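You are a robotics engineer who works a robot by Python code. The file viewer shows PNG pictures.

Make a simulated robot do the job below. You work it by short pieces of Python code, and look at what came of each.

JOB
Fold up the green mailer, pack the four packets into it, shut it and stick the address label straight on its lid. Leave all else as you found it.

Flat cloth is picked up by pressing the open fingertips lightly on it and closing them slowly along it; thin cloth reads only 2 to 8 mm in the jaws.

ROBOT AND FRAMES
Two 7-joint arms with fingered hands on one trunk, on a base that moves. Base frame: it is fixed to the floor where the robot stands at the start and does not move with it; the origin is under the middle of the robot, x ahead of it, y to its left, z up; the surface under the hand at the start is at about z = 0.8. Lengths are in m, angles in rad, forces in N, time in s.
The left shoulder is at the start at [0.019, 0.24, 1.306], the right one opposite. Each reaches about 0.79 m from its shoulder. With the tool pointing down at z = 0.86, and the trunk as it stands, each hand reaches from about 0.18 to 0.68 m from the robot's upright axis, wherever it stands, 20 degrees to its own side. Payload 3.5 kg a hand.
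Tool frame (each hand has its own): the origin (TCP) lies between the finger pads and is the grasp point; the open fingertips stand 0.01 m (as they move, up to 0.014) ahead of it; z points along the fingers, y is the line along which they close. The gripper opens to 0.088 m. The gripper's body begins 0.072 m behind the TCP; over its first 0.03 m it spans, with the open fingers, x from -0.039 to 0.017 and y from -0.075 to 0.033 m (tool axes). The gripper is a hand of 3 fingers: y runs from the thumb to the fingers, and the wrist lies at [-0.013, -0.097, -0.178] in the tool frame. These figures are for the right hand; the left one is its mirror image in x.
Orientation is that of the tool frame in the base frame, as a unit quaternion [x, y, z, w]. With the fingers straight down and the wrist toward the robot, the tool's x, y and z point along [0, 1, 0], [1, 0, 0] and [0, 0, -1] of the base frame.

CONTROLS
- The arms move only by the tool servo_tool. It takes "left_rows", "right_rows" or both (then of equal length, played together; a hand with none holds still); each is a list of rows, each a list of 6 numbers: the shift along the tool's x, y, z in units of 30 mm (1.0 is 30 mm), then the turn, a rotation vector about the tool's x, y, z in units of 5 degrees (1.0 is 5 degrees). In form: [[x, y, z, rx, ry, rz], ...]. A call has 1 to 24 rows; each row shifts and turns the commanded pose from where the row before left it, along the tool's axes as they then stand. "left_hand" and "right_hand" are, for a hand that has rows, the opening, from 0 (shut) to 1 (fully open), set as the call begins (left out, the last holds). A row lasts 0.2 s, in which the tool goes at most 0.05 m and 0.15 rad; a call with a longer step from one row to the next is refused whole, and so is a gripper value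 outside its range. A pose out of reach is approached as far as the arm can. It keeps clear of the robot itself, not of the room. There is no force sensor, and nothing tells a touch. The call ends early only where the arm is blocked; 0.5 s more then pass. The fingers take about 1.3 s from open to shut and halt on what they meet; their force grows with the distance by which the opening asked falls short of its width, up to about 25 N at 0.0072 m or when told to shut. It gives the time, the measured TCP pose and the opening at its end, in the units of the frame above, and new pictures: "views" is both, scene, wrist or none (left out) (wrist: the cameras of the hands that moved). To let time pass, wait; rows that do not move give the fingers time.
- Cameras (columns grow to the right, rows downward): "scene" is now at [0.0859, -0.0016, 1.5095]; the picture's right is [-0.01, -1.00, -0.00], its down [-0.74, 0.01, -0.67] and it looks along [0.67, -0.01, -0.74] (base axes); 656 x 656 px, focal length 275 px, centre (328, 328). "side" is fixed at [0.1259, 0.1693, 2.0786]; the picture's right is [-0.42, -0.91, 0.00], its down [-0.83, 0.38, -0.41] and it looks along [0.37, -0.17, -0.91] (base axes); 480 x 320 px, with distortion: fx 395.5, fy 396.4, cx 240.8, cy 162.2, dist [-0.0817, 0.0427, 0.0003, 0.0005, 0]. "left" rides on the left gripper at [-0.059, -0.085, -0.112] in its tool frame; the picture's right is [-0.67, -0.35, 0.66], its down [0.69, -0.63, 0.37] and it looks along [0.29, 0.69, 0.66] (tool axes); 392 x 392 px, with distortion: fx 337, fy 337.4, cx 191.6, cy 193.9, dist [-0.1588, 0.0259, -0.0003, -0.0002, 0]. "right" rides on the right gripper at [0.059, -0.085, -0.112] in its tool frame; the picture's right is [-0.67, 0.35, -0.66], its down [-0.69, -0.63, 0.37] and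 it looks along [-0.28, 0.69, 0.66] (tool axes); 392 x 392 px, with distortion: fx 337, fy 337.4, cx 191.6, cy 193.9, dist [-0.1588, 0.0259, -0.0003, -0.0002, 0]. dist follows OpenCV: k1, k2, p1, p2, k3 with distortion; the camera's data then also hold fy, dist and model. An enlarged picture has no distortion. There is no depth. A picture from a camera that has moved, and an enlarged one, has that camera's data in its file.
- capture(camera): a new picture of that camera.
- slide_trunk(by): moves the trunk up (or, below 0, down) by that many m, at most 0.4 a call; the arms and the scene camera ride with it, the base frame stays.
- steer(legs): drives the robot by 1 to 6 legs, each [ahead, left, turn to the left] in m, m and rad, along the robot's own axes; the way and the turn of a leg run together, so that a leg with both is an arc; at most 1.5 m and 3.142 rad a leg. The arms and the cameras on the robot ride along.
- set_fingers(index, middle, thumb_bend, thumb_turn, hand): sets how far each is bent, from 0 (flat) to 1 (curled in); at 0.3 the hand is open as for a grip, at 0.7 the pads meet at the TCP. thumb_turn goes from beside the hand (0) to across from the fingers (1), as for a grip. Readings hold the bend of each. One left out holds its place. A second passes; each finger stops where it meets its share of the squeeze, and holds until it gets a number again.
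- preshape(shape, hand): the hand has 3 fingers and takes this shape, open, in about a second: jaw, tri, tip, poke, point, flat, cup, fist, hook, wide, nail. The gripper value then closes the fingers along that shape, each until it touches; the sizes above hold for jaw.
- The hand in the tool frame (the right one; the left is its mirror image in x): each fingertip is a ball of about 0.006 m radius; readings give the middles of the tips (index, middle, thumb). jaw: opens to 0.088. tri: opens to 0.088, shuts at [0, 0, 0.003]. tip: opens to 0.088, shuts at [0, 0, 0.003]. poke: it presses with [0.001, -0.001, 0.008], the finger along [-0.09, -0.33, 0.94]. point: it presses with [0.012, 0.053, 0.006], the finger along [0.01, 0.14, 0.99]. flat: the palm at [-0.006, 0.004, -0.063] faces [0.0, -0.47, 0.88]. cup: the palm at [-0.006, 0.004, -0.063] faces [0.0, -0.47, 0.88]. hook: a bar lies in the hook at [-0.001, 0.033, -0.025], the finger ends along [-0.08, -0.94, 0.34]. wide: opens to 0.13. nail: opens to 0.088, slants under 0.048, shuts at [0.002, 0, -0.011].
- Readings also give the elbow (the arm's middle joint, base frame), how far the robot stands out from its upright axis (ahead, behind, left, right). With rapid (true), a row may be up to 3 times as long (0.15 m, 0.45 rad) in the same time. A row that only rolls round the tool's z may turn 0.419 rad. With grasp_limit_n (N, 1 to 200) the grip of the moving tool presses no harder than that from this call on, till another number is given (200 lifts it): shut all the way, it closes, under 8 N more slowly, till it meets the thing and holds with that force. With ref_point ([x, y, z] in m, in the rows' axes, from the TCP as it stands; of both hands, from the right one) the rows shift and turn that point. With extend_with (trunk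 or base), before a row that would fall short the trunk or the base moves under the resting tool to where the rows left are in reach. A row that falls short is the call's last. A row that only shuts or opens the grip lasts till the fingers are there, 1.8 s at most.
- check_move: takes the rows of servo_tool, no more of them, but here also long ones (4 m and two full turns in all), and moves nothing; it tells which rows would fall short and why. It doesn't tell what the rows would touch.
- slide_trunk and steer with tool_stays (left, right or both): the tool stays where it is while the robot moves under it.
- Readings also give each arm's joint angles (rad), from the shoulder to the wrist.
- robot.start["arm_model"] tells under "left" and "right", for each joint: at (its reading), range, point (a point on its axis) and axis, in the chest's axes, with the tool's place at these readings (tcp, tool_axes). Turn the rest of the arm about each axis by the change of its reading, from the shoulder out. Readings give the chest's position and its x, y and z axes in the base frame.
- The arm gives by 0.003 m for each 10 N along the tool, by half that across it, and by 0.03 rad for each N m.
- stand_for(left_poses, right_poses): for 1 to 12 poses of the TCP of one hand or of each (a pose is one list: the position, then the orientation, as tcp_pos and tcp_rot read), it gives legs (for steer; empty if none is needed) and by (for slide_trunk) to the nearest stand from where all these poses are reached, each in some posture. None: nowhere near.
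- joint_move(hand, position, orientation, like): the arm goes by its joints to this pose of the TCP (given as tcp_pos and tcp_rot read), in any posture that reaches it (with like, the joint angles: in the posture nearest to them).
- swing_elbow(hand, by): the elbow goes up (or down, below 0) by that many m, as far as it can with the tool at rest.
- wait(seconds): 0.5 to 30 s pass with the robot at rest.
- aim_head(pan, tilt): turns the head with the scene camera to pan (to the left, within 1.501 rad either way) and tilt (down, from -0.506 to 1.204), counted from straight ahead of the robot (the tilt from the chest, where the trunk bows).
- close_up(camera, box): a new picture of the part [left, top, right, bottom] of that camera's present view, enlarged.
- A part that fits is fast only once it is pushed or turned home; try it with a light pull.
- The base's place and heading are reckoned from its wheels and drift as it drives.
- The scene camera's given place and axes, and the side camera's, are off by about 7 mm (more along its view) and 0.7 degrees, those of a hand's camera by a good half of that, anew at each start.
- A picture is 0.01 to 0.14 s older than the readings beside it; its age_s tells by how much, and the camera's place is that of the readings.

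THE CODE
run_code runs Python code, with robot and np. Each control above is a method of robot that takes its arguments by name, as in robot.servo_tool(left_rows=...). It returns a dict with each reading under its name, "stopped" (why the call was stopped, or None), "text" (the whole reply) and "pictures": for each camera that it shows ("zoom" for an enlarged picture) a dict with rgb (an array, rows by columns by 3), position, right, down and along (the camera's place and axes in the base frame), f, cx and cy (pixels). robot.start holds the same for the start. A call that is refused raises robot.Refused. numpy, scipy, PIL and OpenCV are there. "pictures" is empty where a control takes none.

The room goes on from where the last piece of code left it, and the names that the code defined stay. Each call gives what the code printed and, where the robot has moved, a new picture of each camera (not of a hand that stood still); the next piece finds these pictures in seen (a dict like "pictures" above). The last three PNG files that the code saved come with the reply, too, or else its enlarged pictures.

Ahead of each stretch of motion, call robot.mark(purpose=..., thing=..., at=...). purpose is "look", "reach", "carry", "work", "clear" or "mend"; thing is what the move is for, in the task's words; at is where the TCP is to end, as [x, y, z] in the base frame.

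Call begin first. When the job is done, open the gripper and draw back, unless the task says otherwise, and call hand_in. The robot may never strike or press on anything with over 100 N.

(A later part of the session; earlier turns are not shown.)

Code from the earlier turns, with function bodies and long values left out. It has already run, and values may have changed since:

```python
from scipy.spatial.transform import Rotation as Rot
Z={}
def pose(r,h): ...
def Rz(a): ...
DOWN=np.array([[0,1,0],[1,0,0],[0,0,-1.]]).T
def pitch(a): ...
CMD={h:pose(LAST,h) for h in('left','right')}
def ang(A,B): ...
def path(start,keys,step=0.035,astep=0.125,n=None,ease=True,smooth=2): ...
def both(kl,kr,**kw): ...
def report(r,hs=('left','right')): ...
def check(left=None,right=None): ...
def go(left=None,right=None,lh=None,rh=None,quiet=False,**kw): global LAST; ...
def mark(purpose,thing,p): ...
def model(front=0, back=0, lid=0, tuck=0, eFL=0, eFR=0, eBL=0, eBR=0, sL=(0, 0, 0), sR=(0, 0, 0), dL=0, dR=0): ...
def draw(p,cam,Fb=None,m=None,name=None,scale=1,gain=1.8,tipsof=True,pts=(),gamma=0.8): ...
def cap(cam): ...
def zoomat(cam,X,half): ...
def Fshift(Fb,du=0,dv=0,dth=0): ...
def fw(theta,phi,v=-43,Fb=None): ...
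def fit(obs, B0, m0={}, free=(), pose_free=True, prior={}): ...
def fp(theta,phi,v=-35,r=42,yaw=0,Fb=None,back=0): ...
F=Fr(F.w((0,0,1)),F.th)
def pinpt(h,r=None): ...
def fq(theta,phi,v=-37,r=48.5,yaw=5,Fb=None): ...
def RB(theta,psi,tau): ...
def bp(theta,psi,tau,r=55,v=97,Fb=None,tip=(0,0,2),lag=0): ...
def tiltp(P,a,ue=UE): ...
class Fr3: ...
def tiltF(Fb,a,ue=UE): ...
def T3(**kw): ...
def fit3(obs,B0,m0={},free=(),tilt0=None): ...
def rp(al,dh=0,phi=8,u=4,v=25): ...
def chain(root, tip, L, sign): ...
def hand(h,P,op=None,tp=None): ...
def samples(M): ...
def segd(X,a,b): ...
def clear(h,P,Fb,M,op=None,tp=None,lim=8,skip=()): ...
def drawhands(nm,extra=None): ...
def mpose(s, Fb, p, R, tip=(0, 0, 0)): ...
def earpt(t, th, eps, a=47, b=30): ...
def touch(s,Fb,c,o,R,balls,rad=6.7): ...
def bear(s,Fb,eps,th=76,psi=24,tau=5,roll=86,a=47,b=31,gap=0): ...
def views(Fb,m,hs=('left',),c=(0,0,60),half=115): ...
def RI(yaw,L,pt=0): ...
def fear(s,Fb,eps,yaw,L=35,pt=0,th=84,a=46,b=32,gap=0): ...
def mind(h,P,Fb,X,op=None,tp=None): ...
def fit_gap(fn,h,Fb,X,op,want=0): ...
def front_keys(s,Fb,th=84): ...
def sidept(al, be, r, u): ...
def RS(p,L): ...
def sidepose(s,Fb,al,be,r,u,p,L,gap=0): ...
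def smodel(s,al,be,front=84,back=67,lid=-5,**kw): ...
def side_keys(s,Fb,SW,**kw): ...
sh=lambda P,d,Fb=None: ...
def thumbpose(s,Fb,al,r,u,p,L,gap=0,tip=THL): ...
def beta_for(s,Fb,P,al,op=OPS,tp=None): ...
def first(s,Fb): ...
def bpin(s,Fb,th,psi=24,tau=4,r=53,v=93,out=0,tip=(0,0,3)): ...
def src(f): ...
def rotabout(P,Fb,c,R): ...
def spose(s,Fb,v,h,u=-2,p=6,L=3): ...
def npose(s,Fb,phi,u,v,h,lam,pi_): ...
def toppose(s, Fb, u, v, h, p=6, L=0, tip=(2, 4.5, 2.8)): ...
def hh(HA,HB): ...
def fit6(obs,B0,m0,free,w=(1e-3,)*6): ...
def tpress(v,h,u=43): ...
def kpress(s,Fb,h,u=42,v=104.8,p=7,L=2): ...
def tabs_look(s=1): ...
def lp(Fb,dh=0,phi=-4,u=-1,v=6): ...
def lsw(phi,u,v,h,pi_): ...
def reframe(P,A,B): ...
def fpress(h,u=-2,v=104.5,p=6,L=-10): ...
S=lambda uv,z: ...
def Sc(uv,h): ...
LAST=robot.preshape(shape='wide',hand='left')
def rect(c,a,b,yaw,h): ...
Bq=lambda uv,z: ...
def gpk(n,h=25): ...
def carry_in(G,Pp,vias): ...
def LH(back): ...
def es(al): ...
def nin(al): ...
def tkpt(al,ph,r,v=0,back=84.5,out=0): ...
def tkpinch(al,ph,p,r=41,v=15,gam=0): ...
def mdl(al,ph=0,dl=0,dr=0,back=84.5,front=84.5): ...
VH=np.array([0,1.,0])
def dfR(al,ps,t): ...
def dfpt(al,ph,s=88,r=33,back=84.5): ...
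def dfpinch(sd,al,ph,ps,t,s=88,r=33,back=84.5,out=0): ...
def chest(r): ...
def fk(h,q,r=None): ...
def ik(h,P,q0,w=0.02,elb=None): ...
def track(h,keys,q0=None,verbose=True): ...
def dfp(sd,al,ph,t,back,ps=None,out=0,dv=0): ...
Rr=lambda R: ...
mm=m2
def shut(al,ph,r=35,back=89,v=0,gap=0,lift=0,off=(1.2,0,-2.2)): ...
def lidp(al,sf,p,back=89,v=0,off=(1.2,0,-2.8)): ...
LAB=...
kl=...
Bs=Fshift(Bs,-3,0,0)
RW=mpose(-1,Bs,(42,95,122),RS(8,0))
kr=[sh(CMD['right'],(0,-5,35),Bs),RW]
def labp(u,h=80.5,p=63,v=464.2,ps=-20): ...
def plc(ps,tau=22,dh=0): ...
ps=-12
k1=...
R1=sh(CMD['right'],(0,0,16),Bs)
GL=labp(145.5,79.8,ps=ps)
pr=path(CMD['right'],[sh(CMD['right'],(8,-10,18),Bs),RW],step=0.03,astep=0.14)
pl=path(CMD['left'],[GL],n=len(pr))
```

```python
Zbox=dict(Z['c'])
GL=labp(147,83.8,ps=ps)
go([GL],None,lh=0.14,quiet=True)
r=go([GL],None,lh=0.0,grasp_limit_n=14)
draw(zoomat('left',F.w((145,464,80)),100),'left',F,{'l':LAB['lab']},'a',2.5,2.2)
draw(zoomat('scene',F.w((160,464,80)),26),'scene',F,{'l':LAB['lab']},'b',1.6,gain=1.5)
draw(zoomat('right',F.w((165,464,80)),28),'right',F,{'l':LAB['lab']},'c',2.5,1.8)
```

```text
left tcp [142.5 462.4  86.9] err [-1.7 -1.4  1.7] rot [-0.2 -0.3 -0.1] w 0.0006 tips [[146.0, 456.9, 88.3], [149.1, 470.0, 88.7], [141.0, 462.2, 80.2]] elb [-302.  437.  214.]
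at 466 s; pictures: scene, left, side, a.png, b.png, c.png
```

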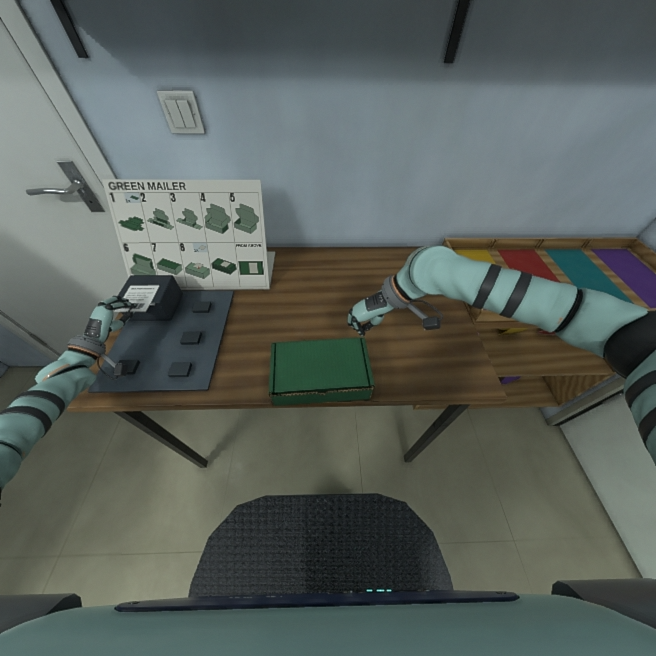

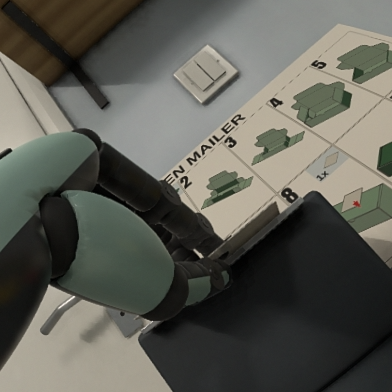

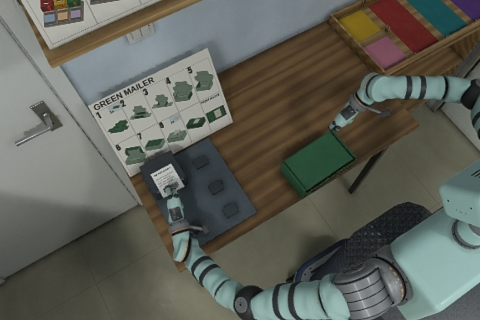

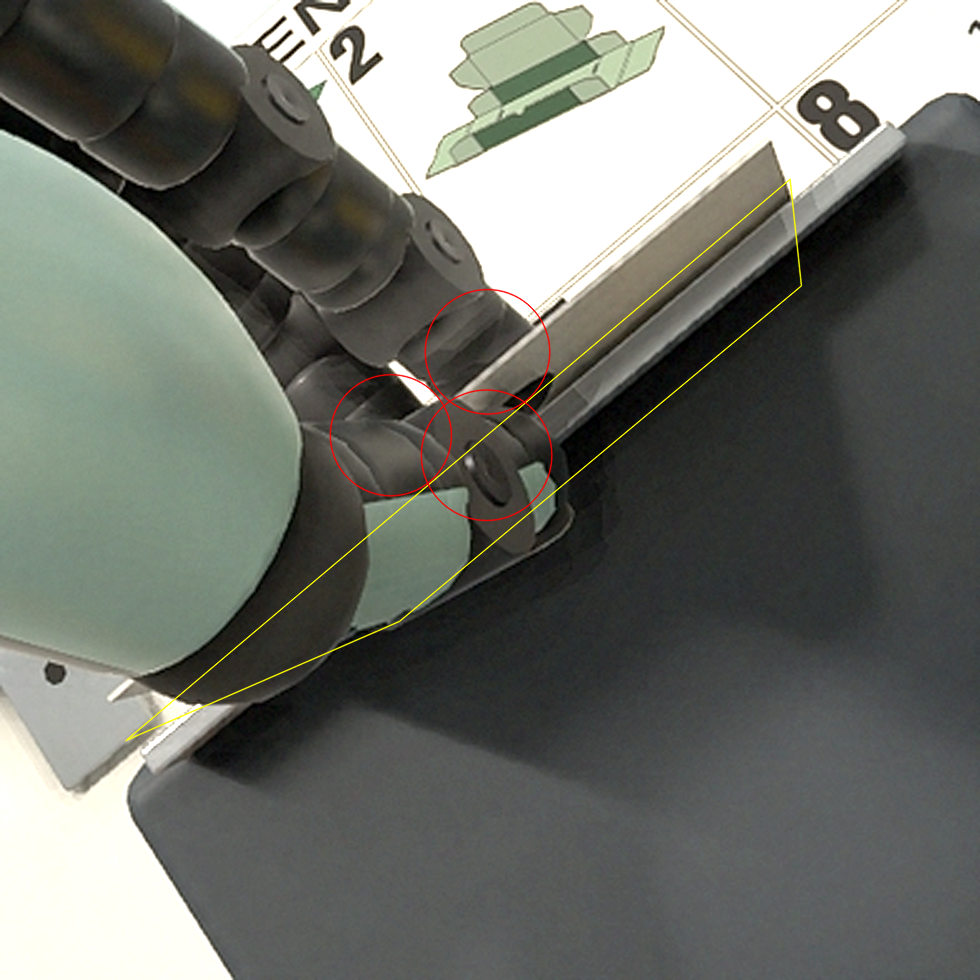

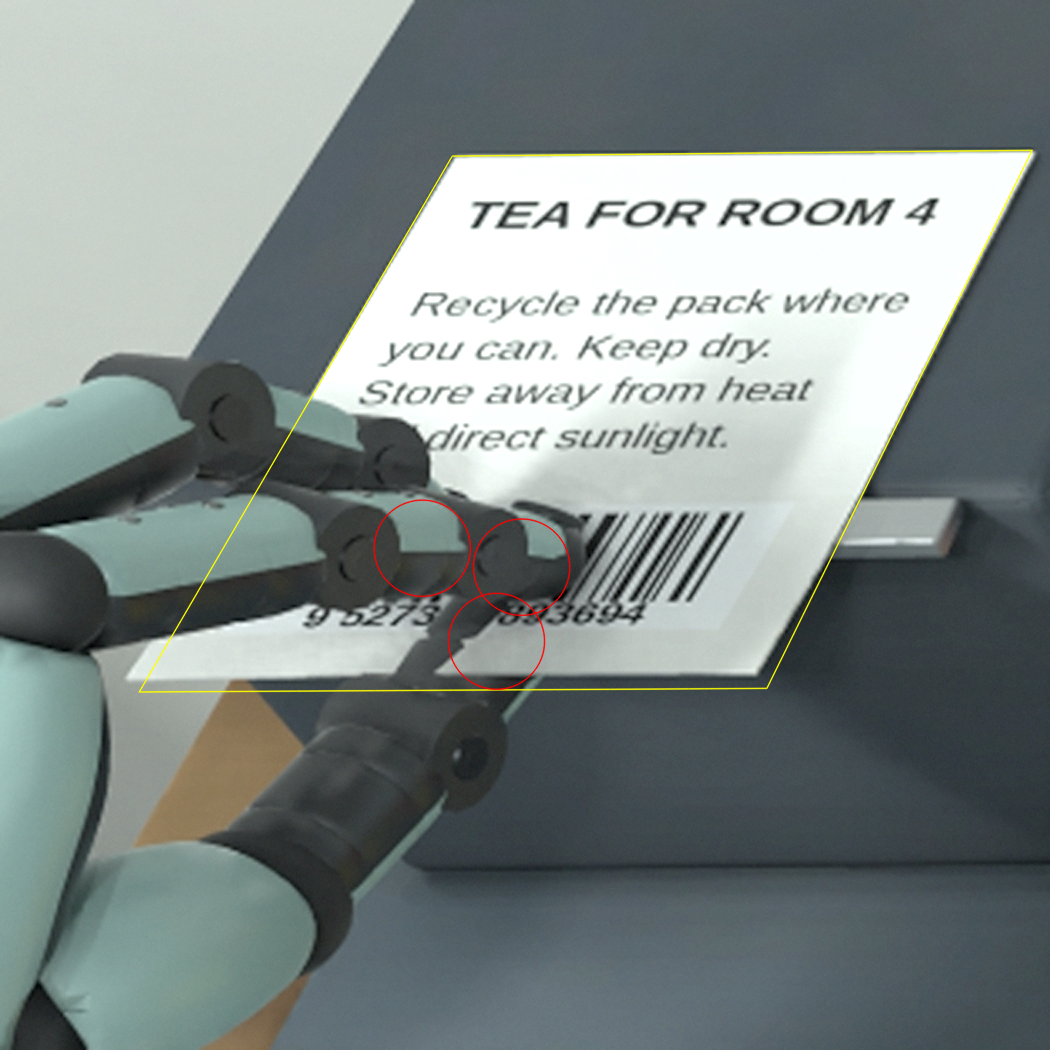

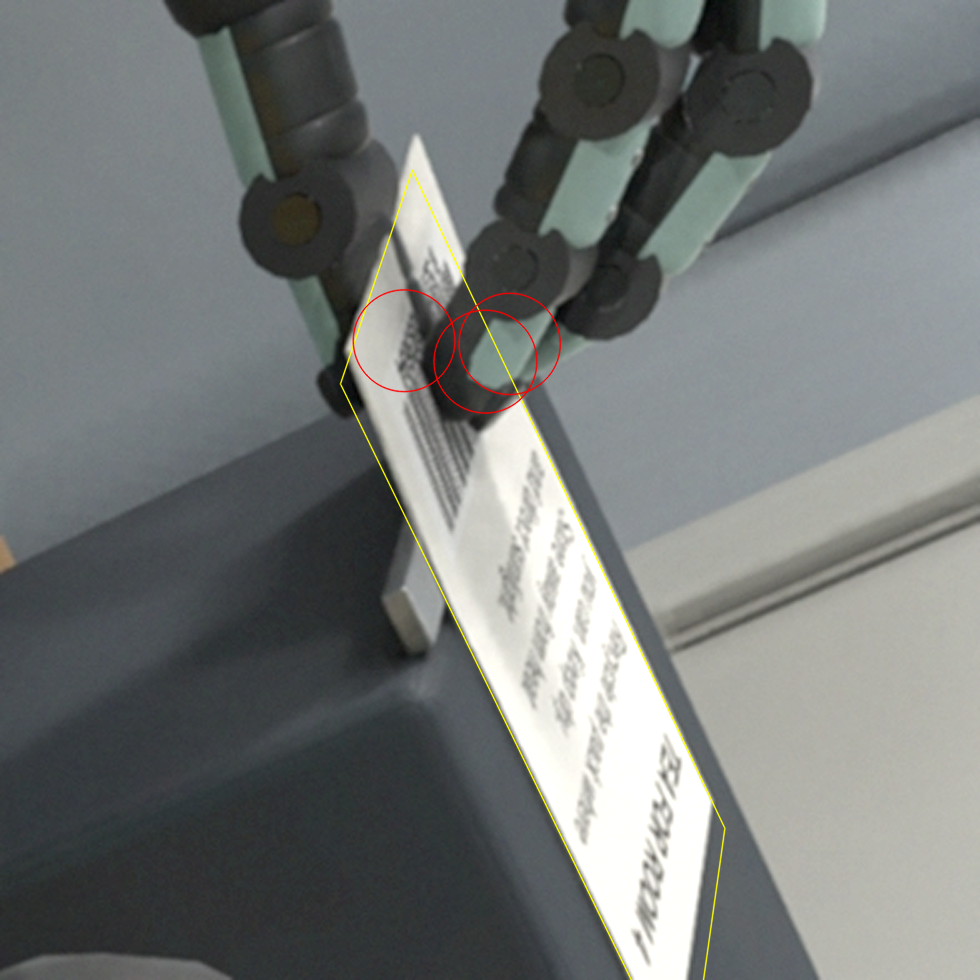

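```python
mark('carry','address label',plc(ps))
pl=[sh(GL,d) for d in ((-1,0,2),(-4,0,6),(-9,0,11),(-16,0,17),(-24,0,22))]
go(pl,None)
draw(cap('left'),'left',F,{'l':LAB['lab']},'a',2.5,2.0)
draw(zoomat('scene',F.w((160,464,85)),30),'scene',F,{'l':LAB['lab']},'b',1.6,gain=1.5)
draw(zoomat('right',F.w((160,464,90)),32),'right',F,{'l':LAB['lab']},'c',2.5,1.8)
```

```text
left tcp [120.9 463.3 107. ] err [ 0.8 -0.5 -0.2] rot [-0.2 -0.   0.2] w 0.0 tips [[120.7, 454.9, 105.9], [127.1, 471.9, 108.4], [118.2, 463.9, 99.8]] elb [-333.  456.  216.]
at 468 s; pictures: scene, left, side, a.png, b.png, c.png
```

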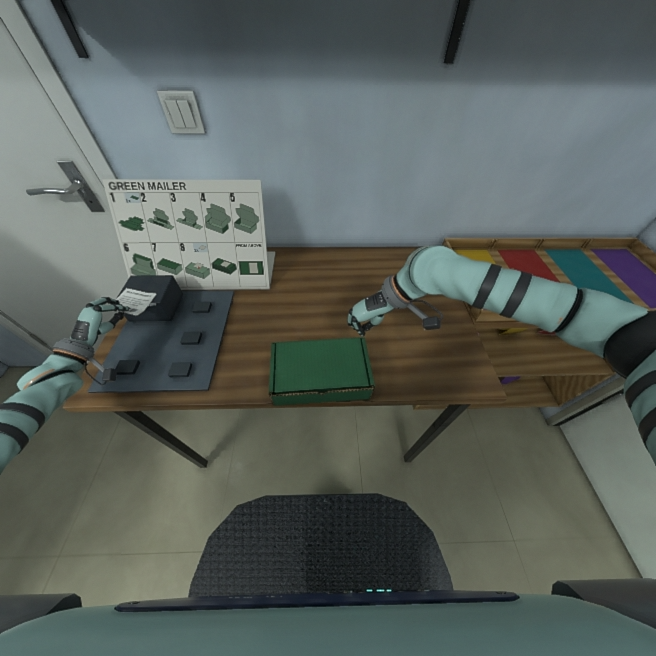

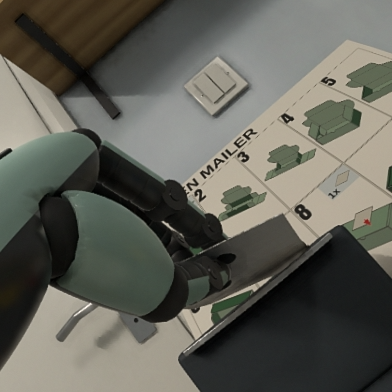

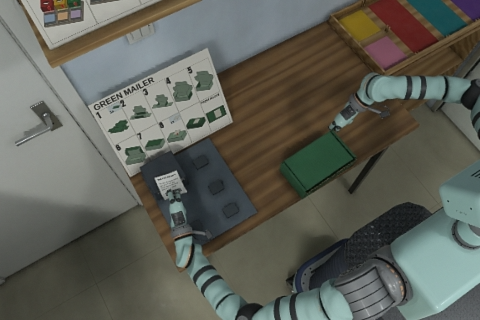

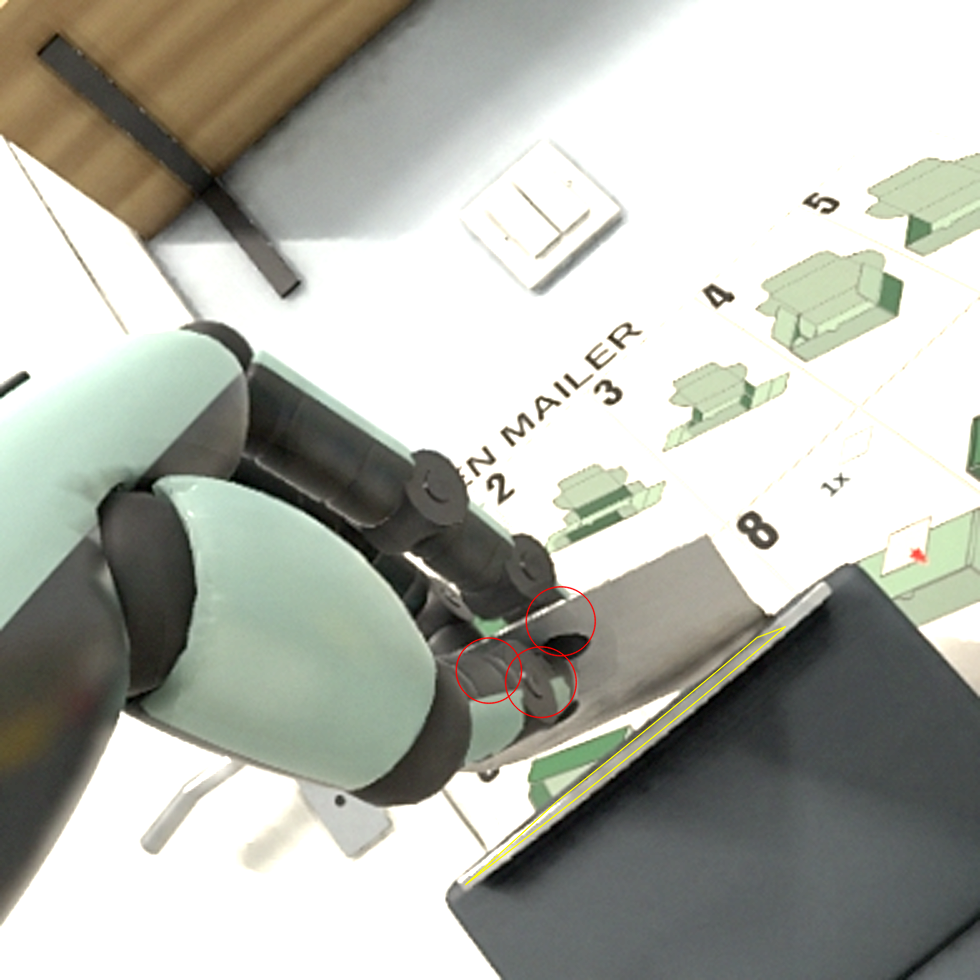

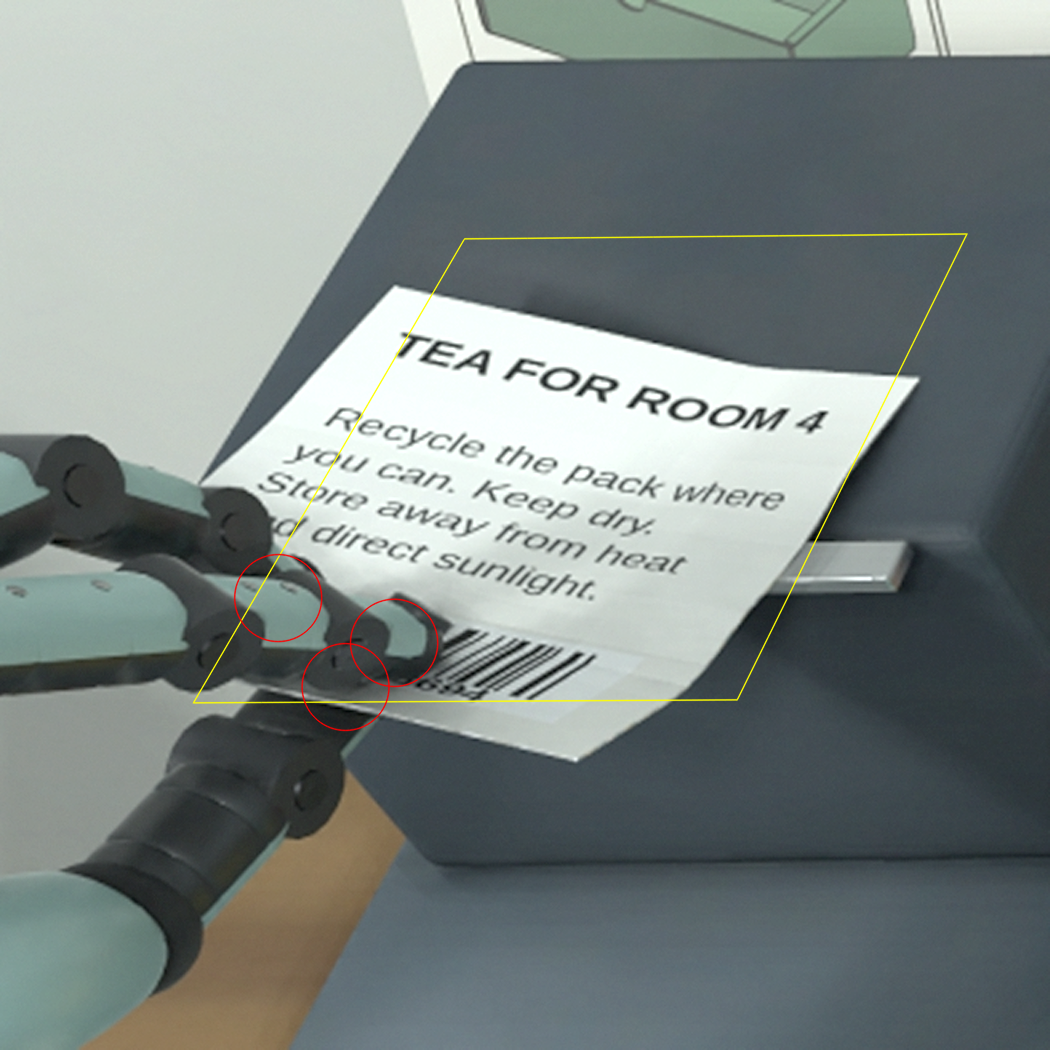

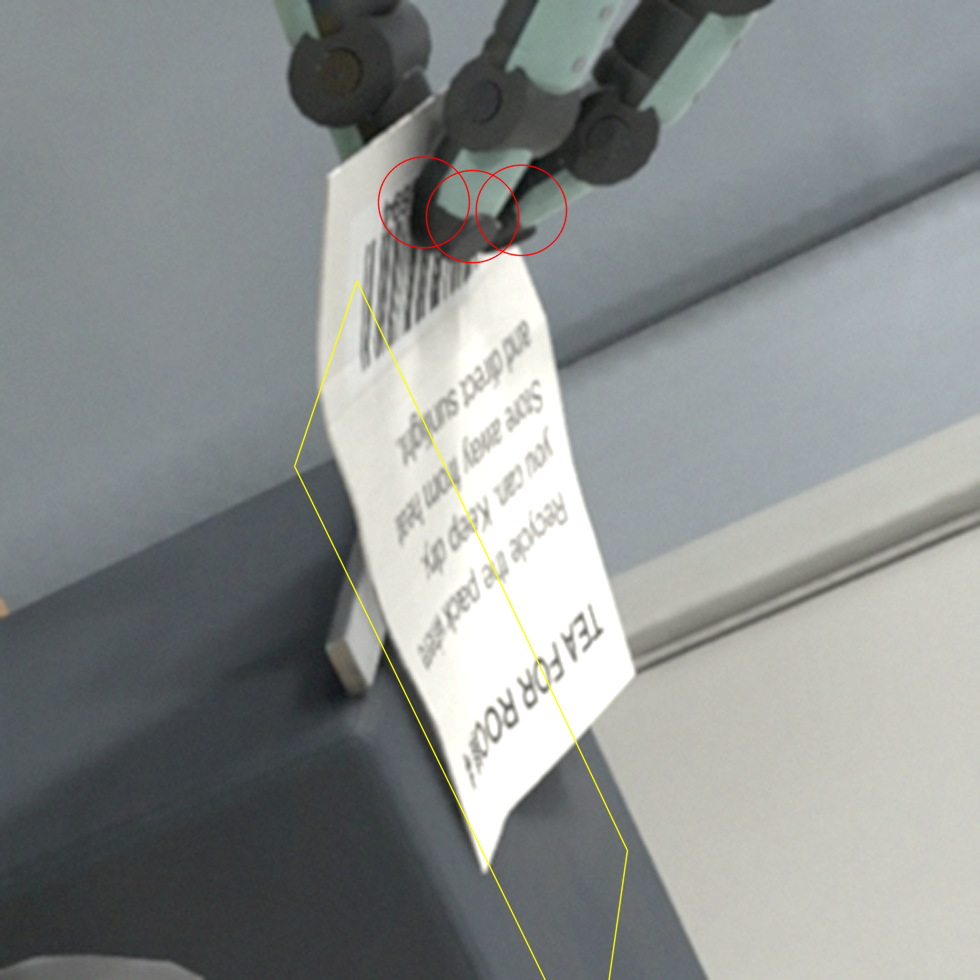

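```python
m2=dict(mm,back=89,lid=91,tuck=88,dL=88,dR=88,front=85); Z['bx']=Zbox
obs=[('bx',(135,746),'front',5),('bx',(948,690),'front',1),('bx',(503,719),'front',4),('bx',(587,714),'front',2),('bx',(120,731),'oL',3),('bx',(959,674),'oR',3),('bx',(141,324),'oL',2),('bx',(880,282),'oR',2),('bx',(153,324),'back',2),('bx',(867,283),'back',1),('bx',(167,717),'lid',2),('bx',(912,665),'lid',1)]
Bs,mm=fit(obs,Bs,m2,free=('front','back')); MM=model(**mm)
HV=plc(ps,26,dh=42)
for pm in (52,42):
    b1=[labp(80,135,60,ps=ps),F.pose((40,375,172),Rz(ps)@pitch(pm)@DOWN),F.pose((0,170,178),Rz(ps)@pitch(pm+3)@DOWN),HV]
    pl=path(CMD['left'],b1,step=0.03,astep=0.1); print(len(pl))
    check(pl+[plc(ps,20)],None); track('left',b1+[plc(ps,20)])
print(hh(hand('left',HV,0),hand('right',CMD['right'],0)))
```

```text
box in F [-16.9  -9.3   0. ] yaw 3.07 {'front': np.float64(85.5), 'back': np.float64(90.0), 'lid': np.int64(91), 'tuck': np.int64(88), 'eFL': np.int64(90), 'eFR': np.int64(90), 'eBL': np.int64(90), 'eBR': np.int64(90), 'sL': array([90, 90, 90]), 'sR': array([90, 90, 90]), 'dL': np.int64(88), 'dR': np.int64(88)} res [[-0.8, -0.0], [0.2, -0.3], [0.1, 0.2], [-0.1, 0.0], [0.6, 0.7], [-0.6, 0.4], [1.1, -0.8], [-1.0, -1.1], [0.1, 1.3], [0.7, 0.9], [0.1, -0.6], [-0.4, -0.5]]
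21
CHECK: every row is in reach
   [ 0.05  0.99 -0.16  1.39  0.28  0.53  0.44] err 0 0 elbow [-389.  482.  230.]
   [-0.12  0.91  0.02  1.91  0.4  -0.05  0.52] err 0 0 elbow [-436.  473.  216.]
   [-0.12  0.26 -0.21  2.26  0.04 -0.47  0.4 ] err 0 0 elbow [-454.  306.  109.]
   [-0.4  -0.39 -0.58  1.87  0.19  0.26 -0.77] err 0 0 elbow [-514.  102.  145.]
   [-0.28 -0.27 -0.55  1.63  0.1   0.61 -0.76] err 0 0 elbow [-493.  138.  123.]
21
CHECK: every row is in reach
   [ 0.05  0.99 -0.16  1.39  0.28  0.53  0.44] err 0 0 elbow [-389.  482.  230.]
   [-0.09  1.08 -0.03  1.96  0.51 -0.26  0.68] err 0 0 elbow [-422.  499.  255.]
   [-0.01  0.44 -0.28  2.33  0.11 -0.84  0.72] err 0 0 elbow [-416.  356.  124.]
   [-0.4  -0.39 -0.58  1.87  0.17  0.26 -0.76] err 0 0 elbow [-514.  102.  145.]
   [-0.28 -0.27 -0.55  1.63  0.08  0.61 -0.75] err 0 0 elbow [-494.  137.  124.]
(57, 'idx2', 'idx0')
at 468 s; pictures: scene, side
```

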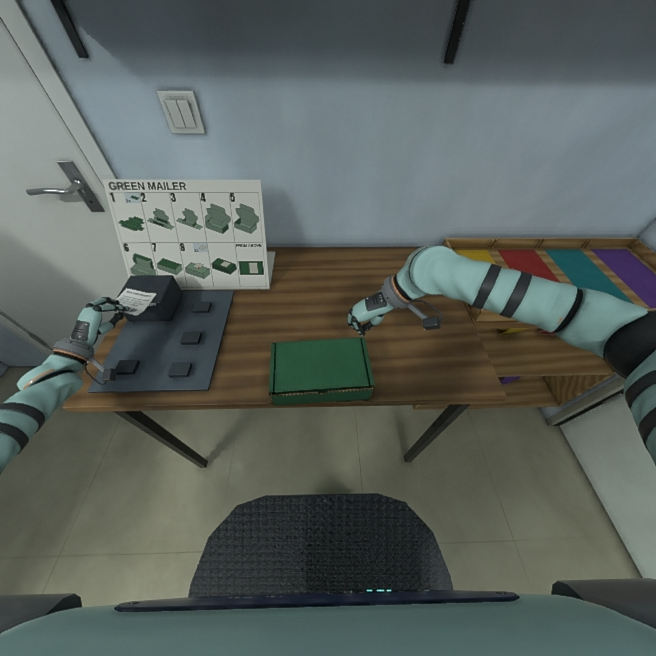

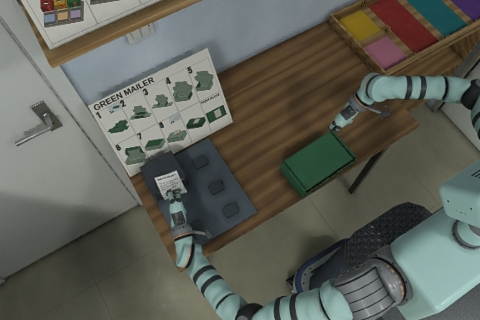

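```python
HV=plc(ps,26,dh=66)
b1=[labp(80,138,60,ps=ps),F.pose((40,375,175),Rz(ps)@pitch(47)@DOWN),F.pose((0,170,182),Rz(ps)@pitch(50)@DOWN),HV]
pl=path(CMD['left'],b1,step=0.028,astep=0.1)
go(pl,None); print(np.round(LAST['left_joint angles'],2))
Xc=pose(LAST,'left')[0]+Bs.R@np.array([0.03,0,-0.02])
draw(cap('left'),'left',None,None,'a',2.5,2.0,tipsof=False)
draw(zoomat('scene',Xc,45),'scene',None,None,'b',1.6,gain=1.5,tipsof=False)
draw(cap('right'),'right',None,None,'c',2.5,1.8,tipsof=False)
```

```text
left tcp [-44.8 -32.5 171.1] err [-0.5 -1.3  1.3] rot [-0.1  0.2  0. ] w 0.0001 tips [[-42.2, -36.5, 171.7], [-41.0, -26.0, 171.3], [-46.8, -33.3, 165.3]] elb [-367.  263.  105.]
[ 0.21  0.2  -1.03  1.98 -1.08 -1.19  1.77]
at 474 s; pictures: scene, left, side, a.png, b.png, c.png
```

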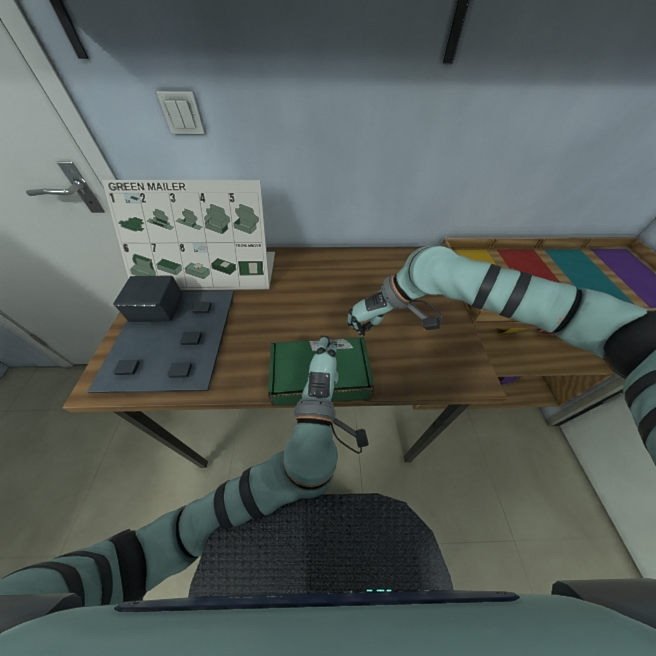

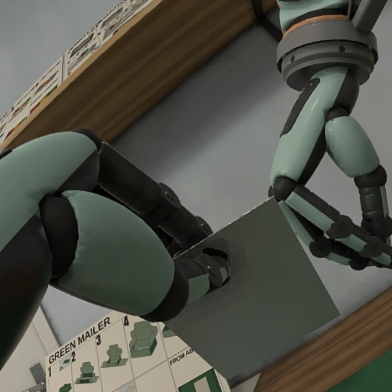

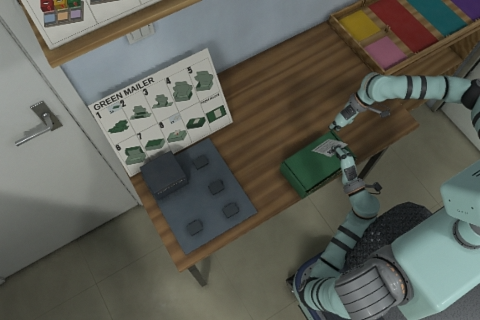

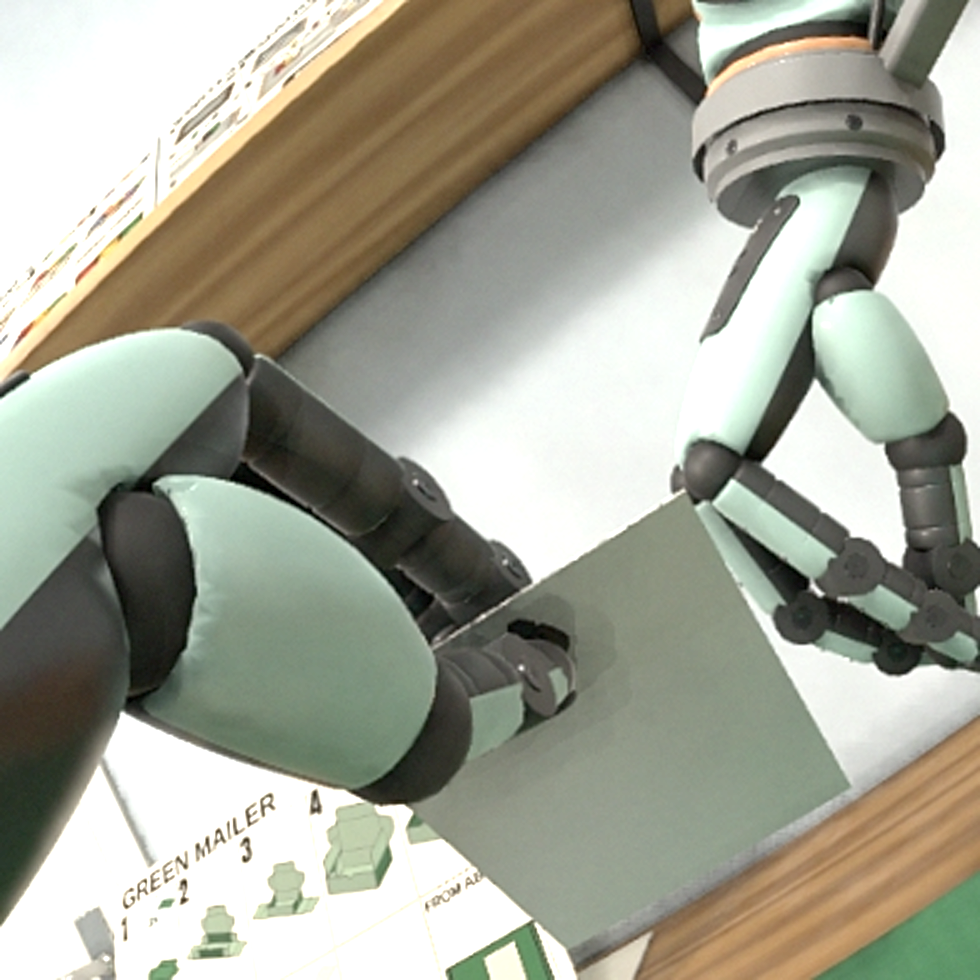

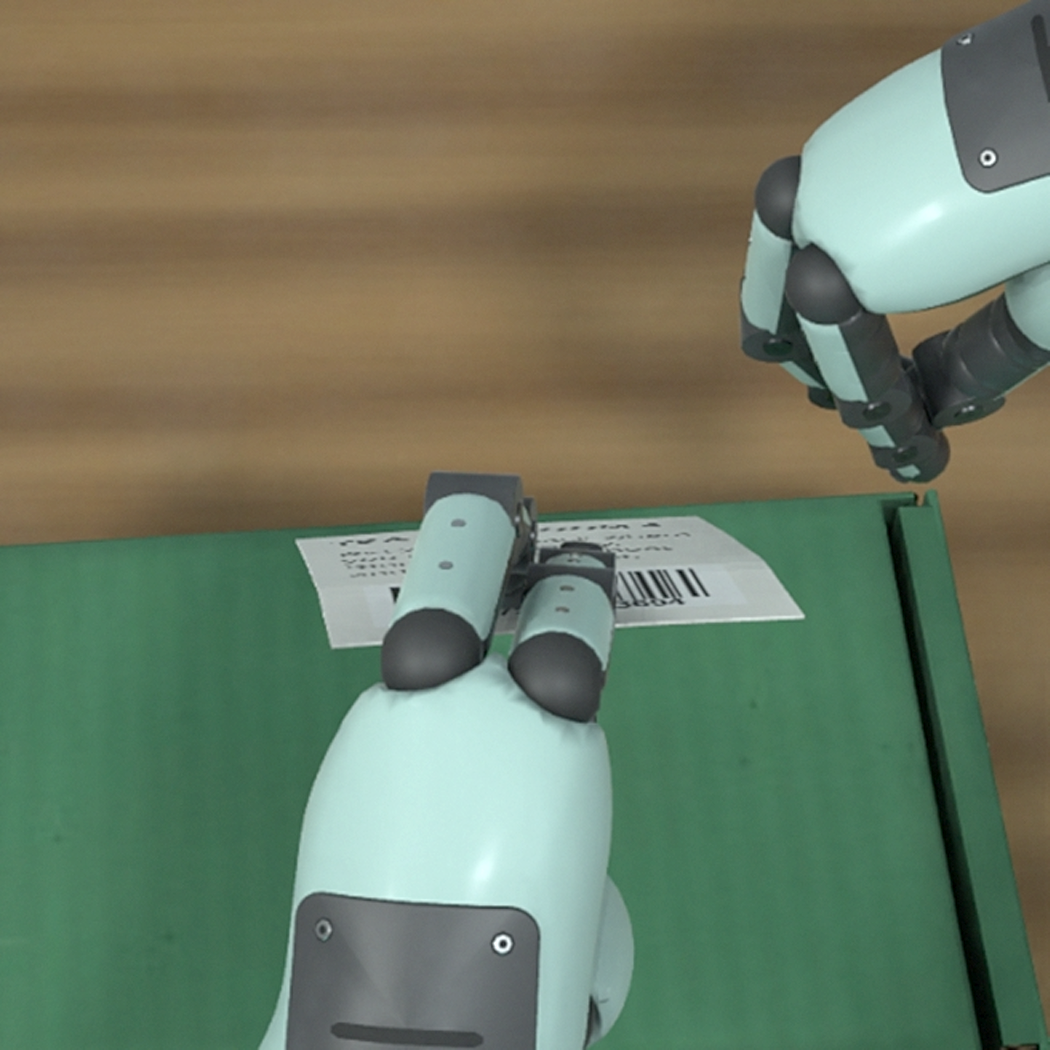

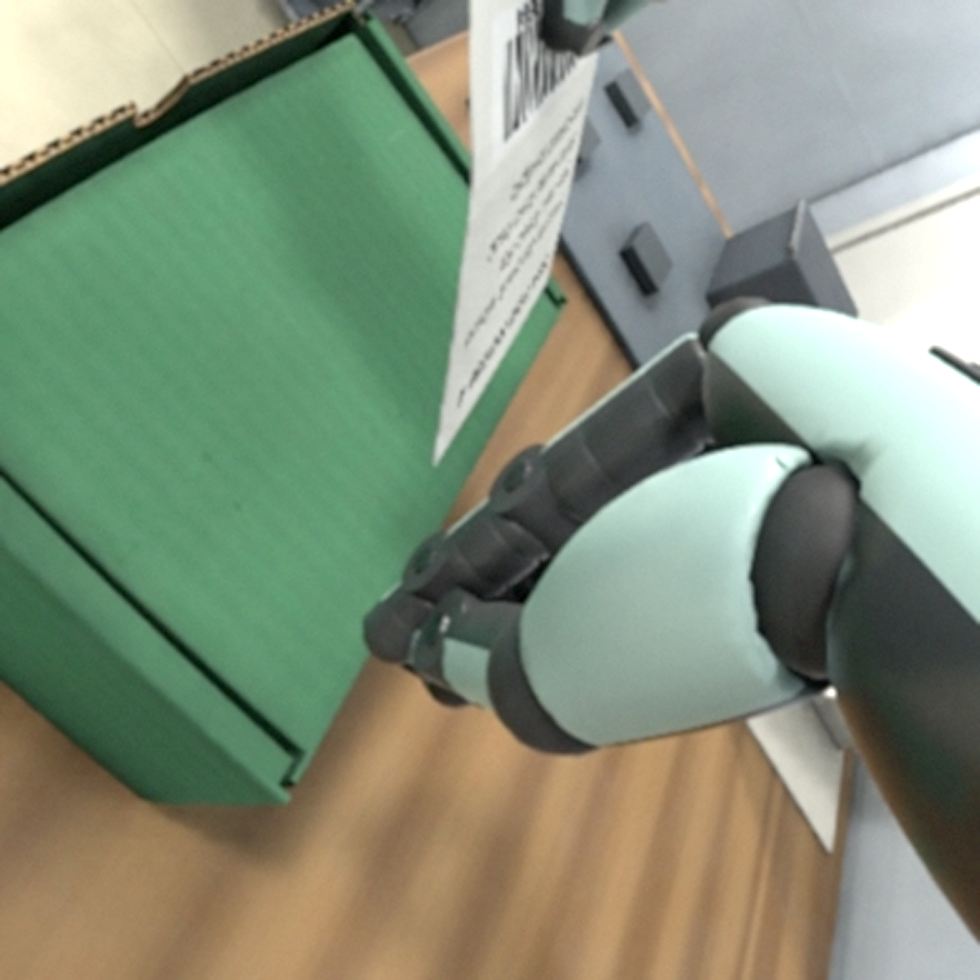

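```python
draw(zoomat('side',Xc,22),'side',None,None,'s',2.5,gain=1.6,tipsof=False)
C={}
print('NR',end=' '); C['NR']=T3(b=(804,617),a=(687,490))
print('FR',end=' '); T3(b=(700,517),a=(850,786)); C['FR']=T3(b=(700,517),a=(850,786),c=(435,468))
print('FL',end=' '); C['FL']=T3(b=(296,540),a=(570,948))
for k,X in C.items(): print(k,np.round(Bs.b(X),1))
print('far edge',np.round(Bs.b(C['FL'])-Bs.b(C['FR']),1),np.linalg.norm(C['FL']-C['FR']),'right edge',np.round(Bs.b(C['FR'])-Bs.b(C['NR']),1),np.linalg.norm(C['NR']-C['FR']))
```

```text
NR [-49.8 -72.  175.7] [0.4 0.4]
FR [ 16.4 -62.7 111.6] [0.7 0.7]
[ 17.  -63.1 110.6] [0.5 1.3 1.1]
FL [ 10.9  12.4 114.4] [0.3 0.3]
NR [-36.2 -60.8 175.7]
FR [ 31.  -55.5 110.6]
FL [ 29.   20.2 114.4]
far edge [-2.  75.7  3.7] 0.07578978602976454 right edge [ 67.2   5.3 -65.1] 0.09370651685291888
at 474 s; pictures: s.png
```

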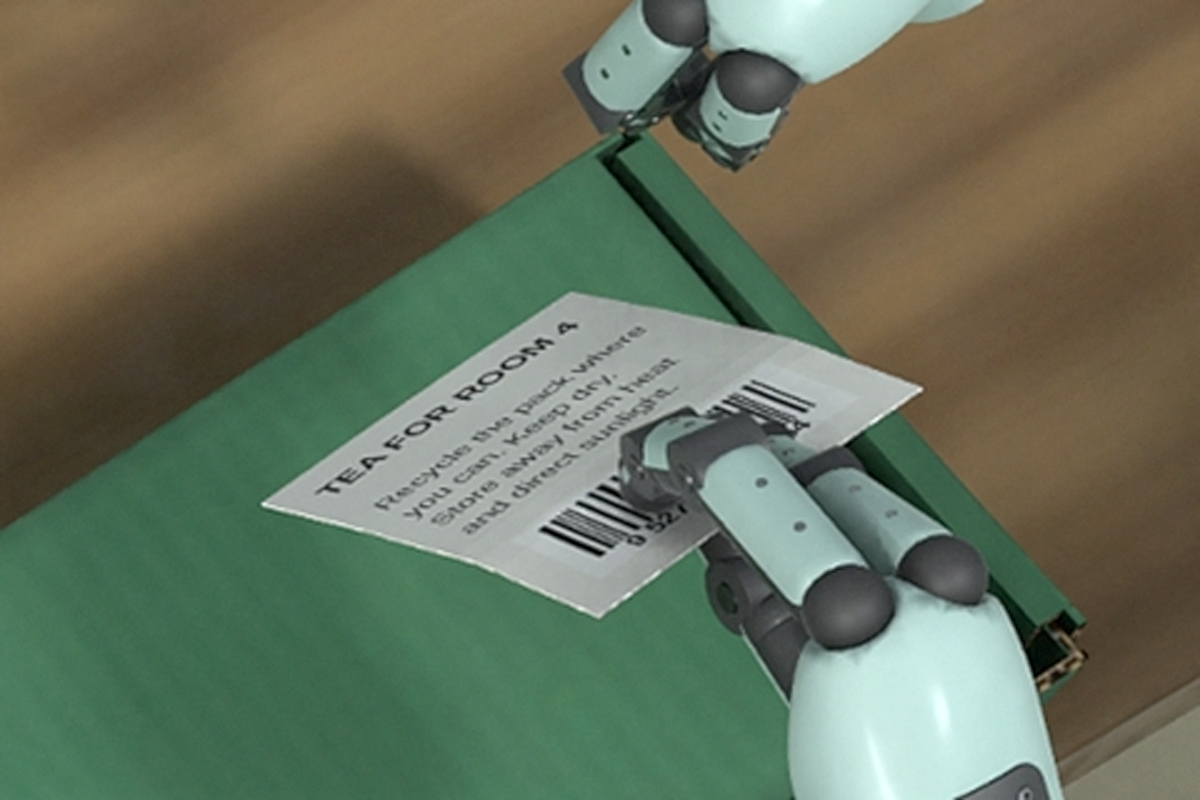

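```python
Pl=pose(LAST,'left'); Lt={k:Pl[1].T@(X-Pl[0]) for k,X in C.items()}
def place_by_edge(Lt,R0,pt,target):
    # turn the hand so that the far edge lies along +v, then pitch about that edge
    d=Bs.R.T@R0@(Lt['FL']-Lt['FR']); d/=np.linalg.norm(d); ax=np.cross(d,VH); Rc=Rot.from_rotvec(ax/np.linalg.norm(ax)*np.arcsin(np.linalg.norm(ax))).as_matrix()
    R=Bs.R@pitch(pt)@Rc@Bs.R.T@R0; return (Bs.w(target)-R@(Lt['FL']+Lt['FR'])/2,R)
H2=place_by_edge(Lt,Pl[1],11,(48,-20,74))
print(np.round(Bs.b(H2[0]),1),np.round(Bs.R.T@H2[1][:,2],2),clear('left',sh(H2,(-6,0,-28)),Bs,MM,op=0,lim=20),hh(hand('left',H2,0),hand('right',CMD['right'],0)))
pl=path(CMD['left'],[H2],step=0.01,astep=0.05)
if check(pl+[sh(H2,(-6,0,-28)),sh(H2,(-40,0,-25))],None):
    go(pl,None)
    Xc=Bs.w((10,-20,90))
    draw(cap('left'),'left',None,None,'a',2.5,2.0,tipsof=False)
    draw(zoomat('scene',Xc,45),'scene',None,None,'b',1.6,gain=1.5,tipsof=False)
    draw(cap('right'),'right',None,None,'c',2.5,1.8,tipsof=False)
```

```text
[-21.3 -19.5 120.3] [ 0.94 -0.25 -0.25] [(-2, 'th0', 'front'), (3, 'th0', 'lid'), (3, 'th0', 'tuck'), (3, 'th1', 'front'), (6, 'th1', 'lid'), (6, 'th1', 'tuck'), (10, 'th2', 'lid'), (17, 'th2', 'tuck')] (56, 'idx2', 'idx0')
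CHECK: every row is in reach
left tcp [-36.9 -30.7 121. ] err [ 0.2 -0.8  0.7] rot [-0.2  0.3 -0. ] w 0.0 tips [[-34.5, -34.5, 122.0], [-32.7, -21.5, 121.4], [-36.4, -29.5, 113.9]] elb [-352.  271.  108.]
at 476 s; pictures: scene, left, side, a.png, b.png, c.png
```

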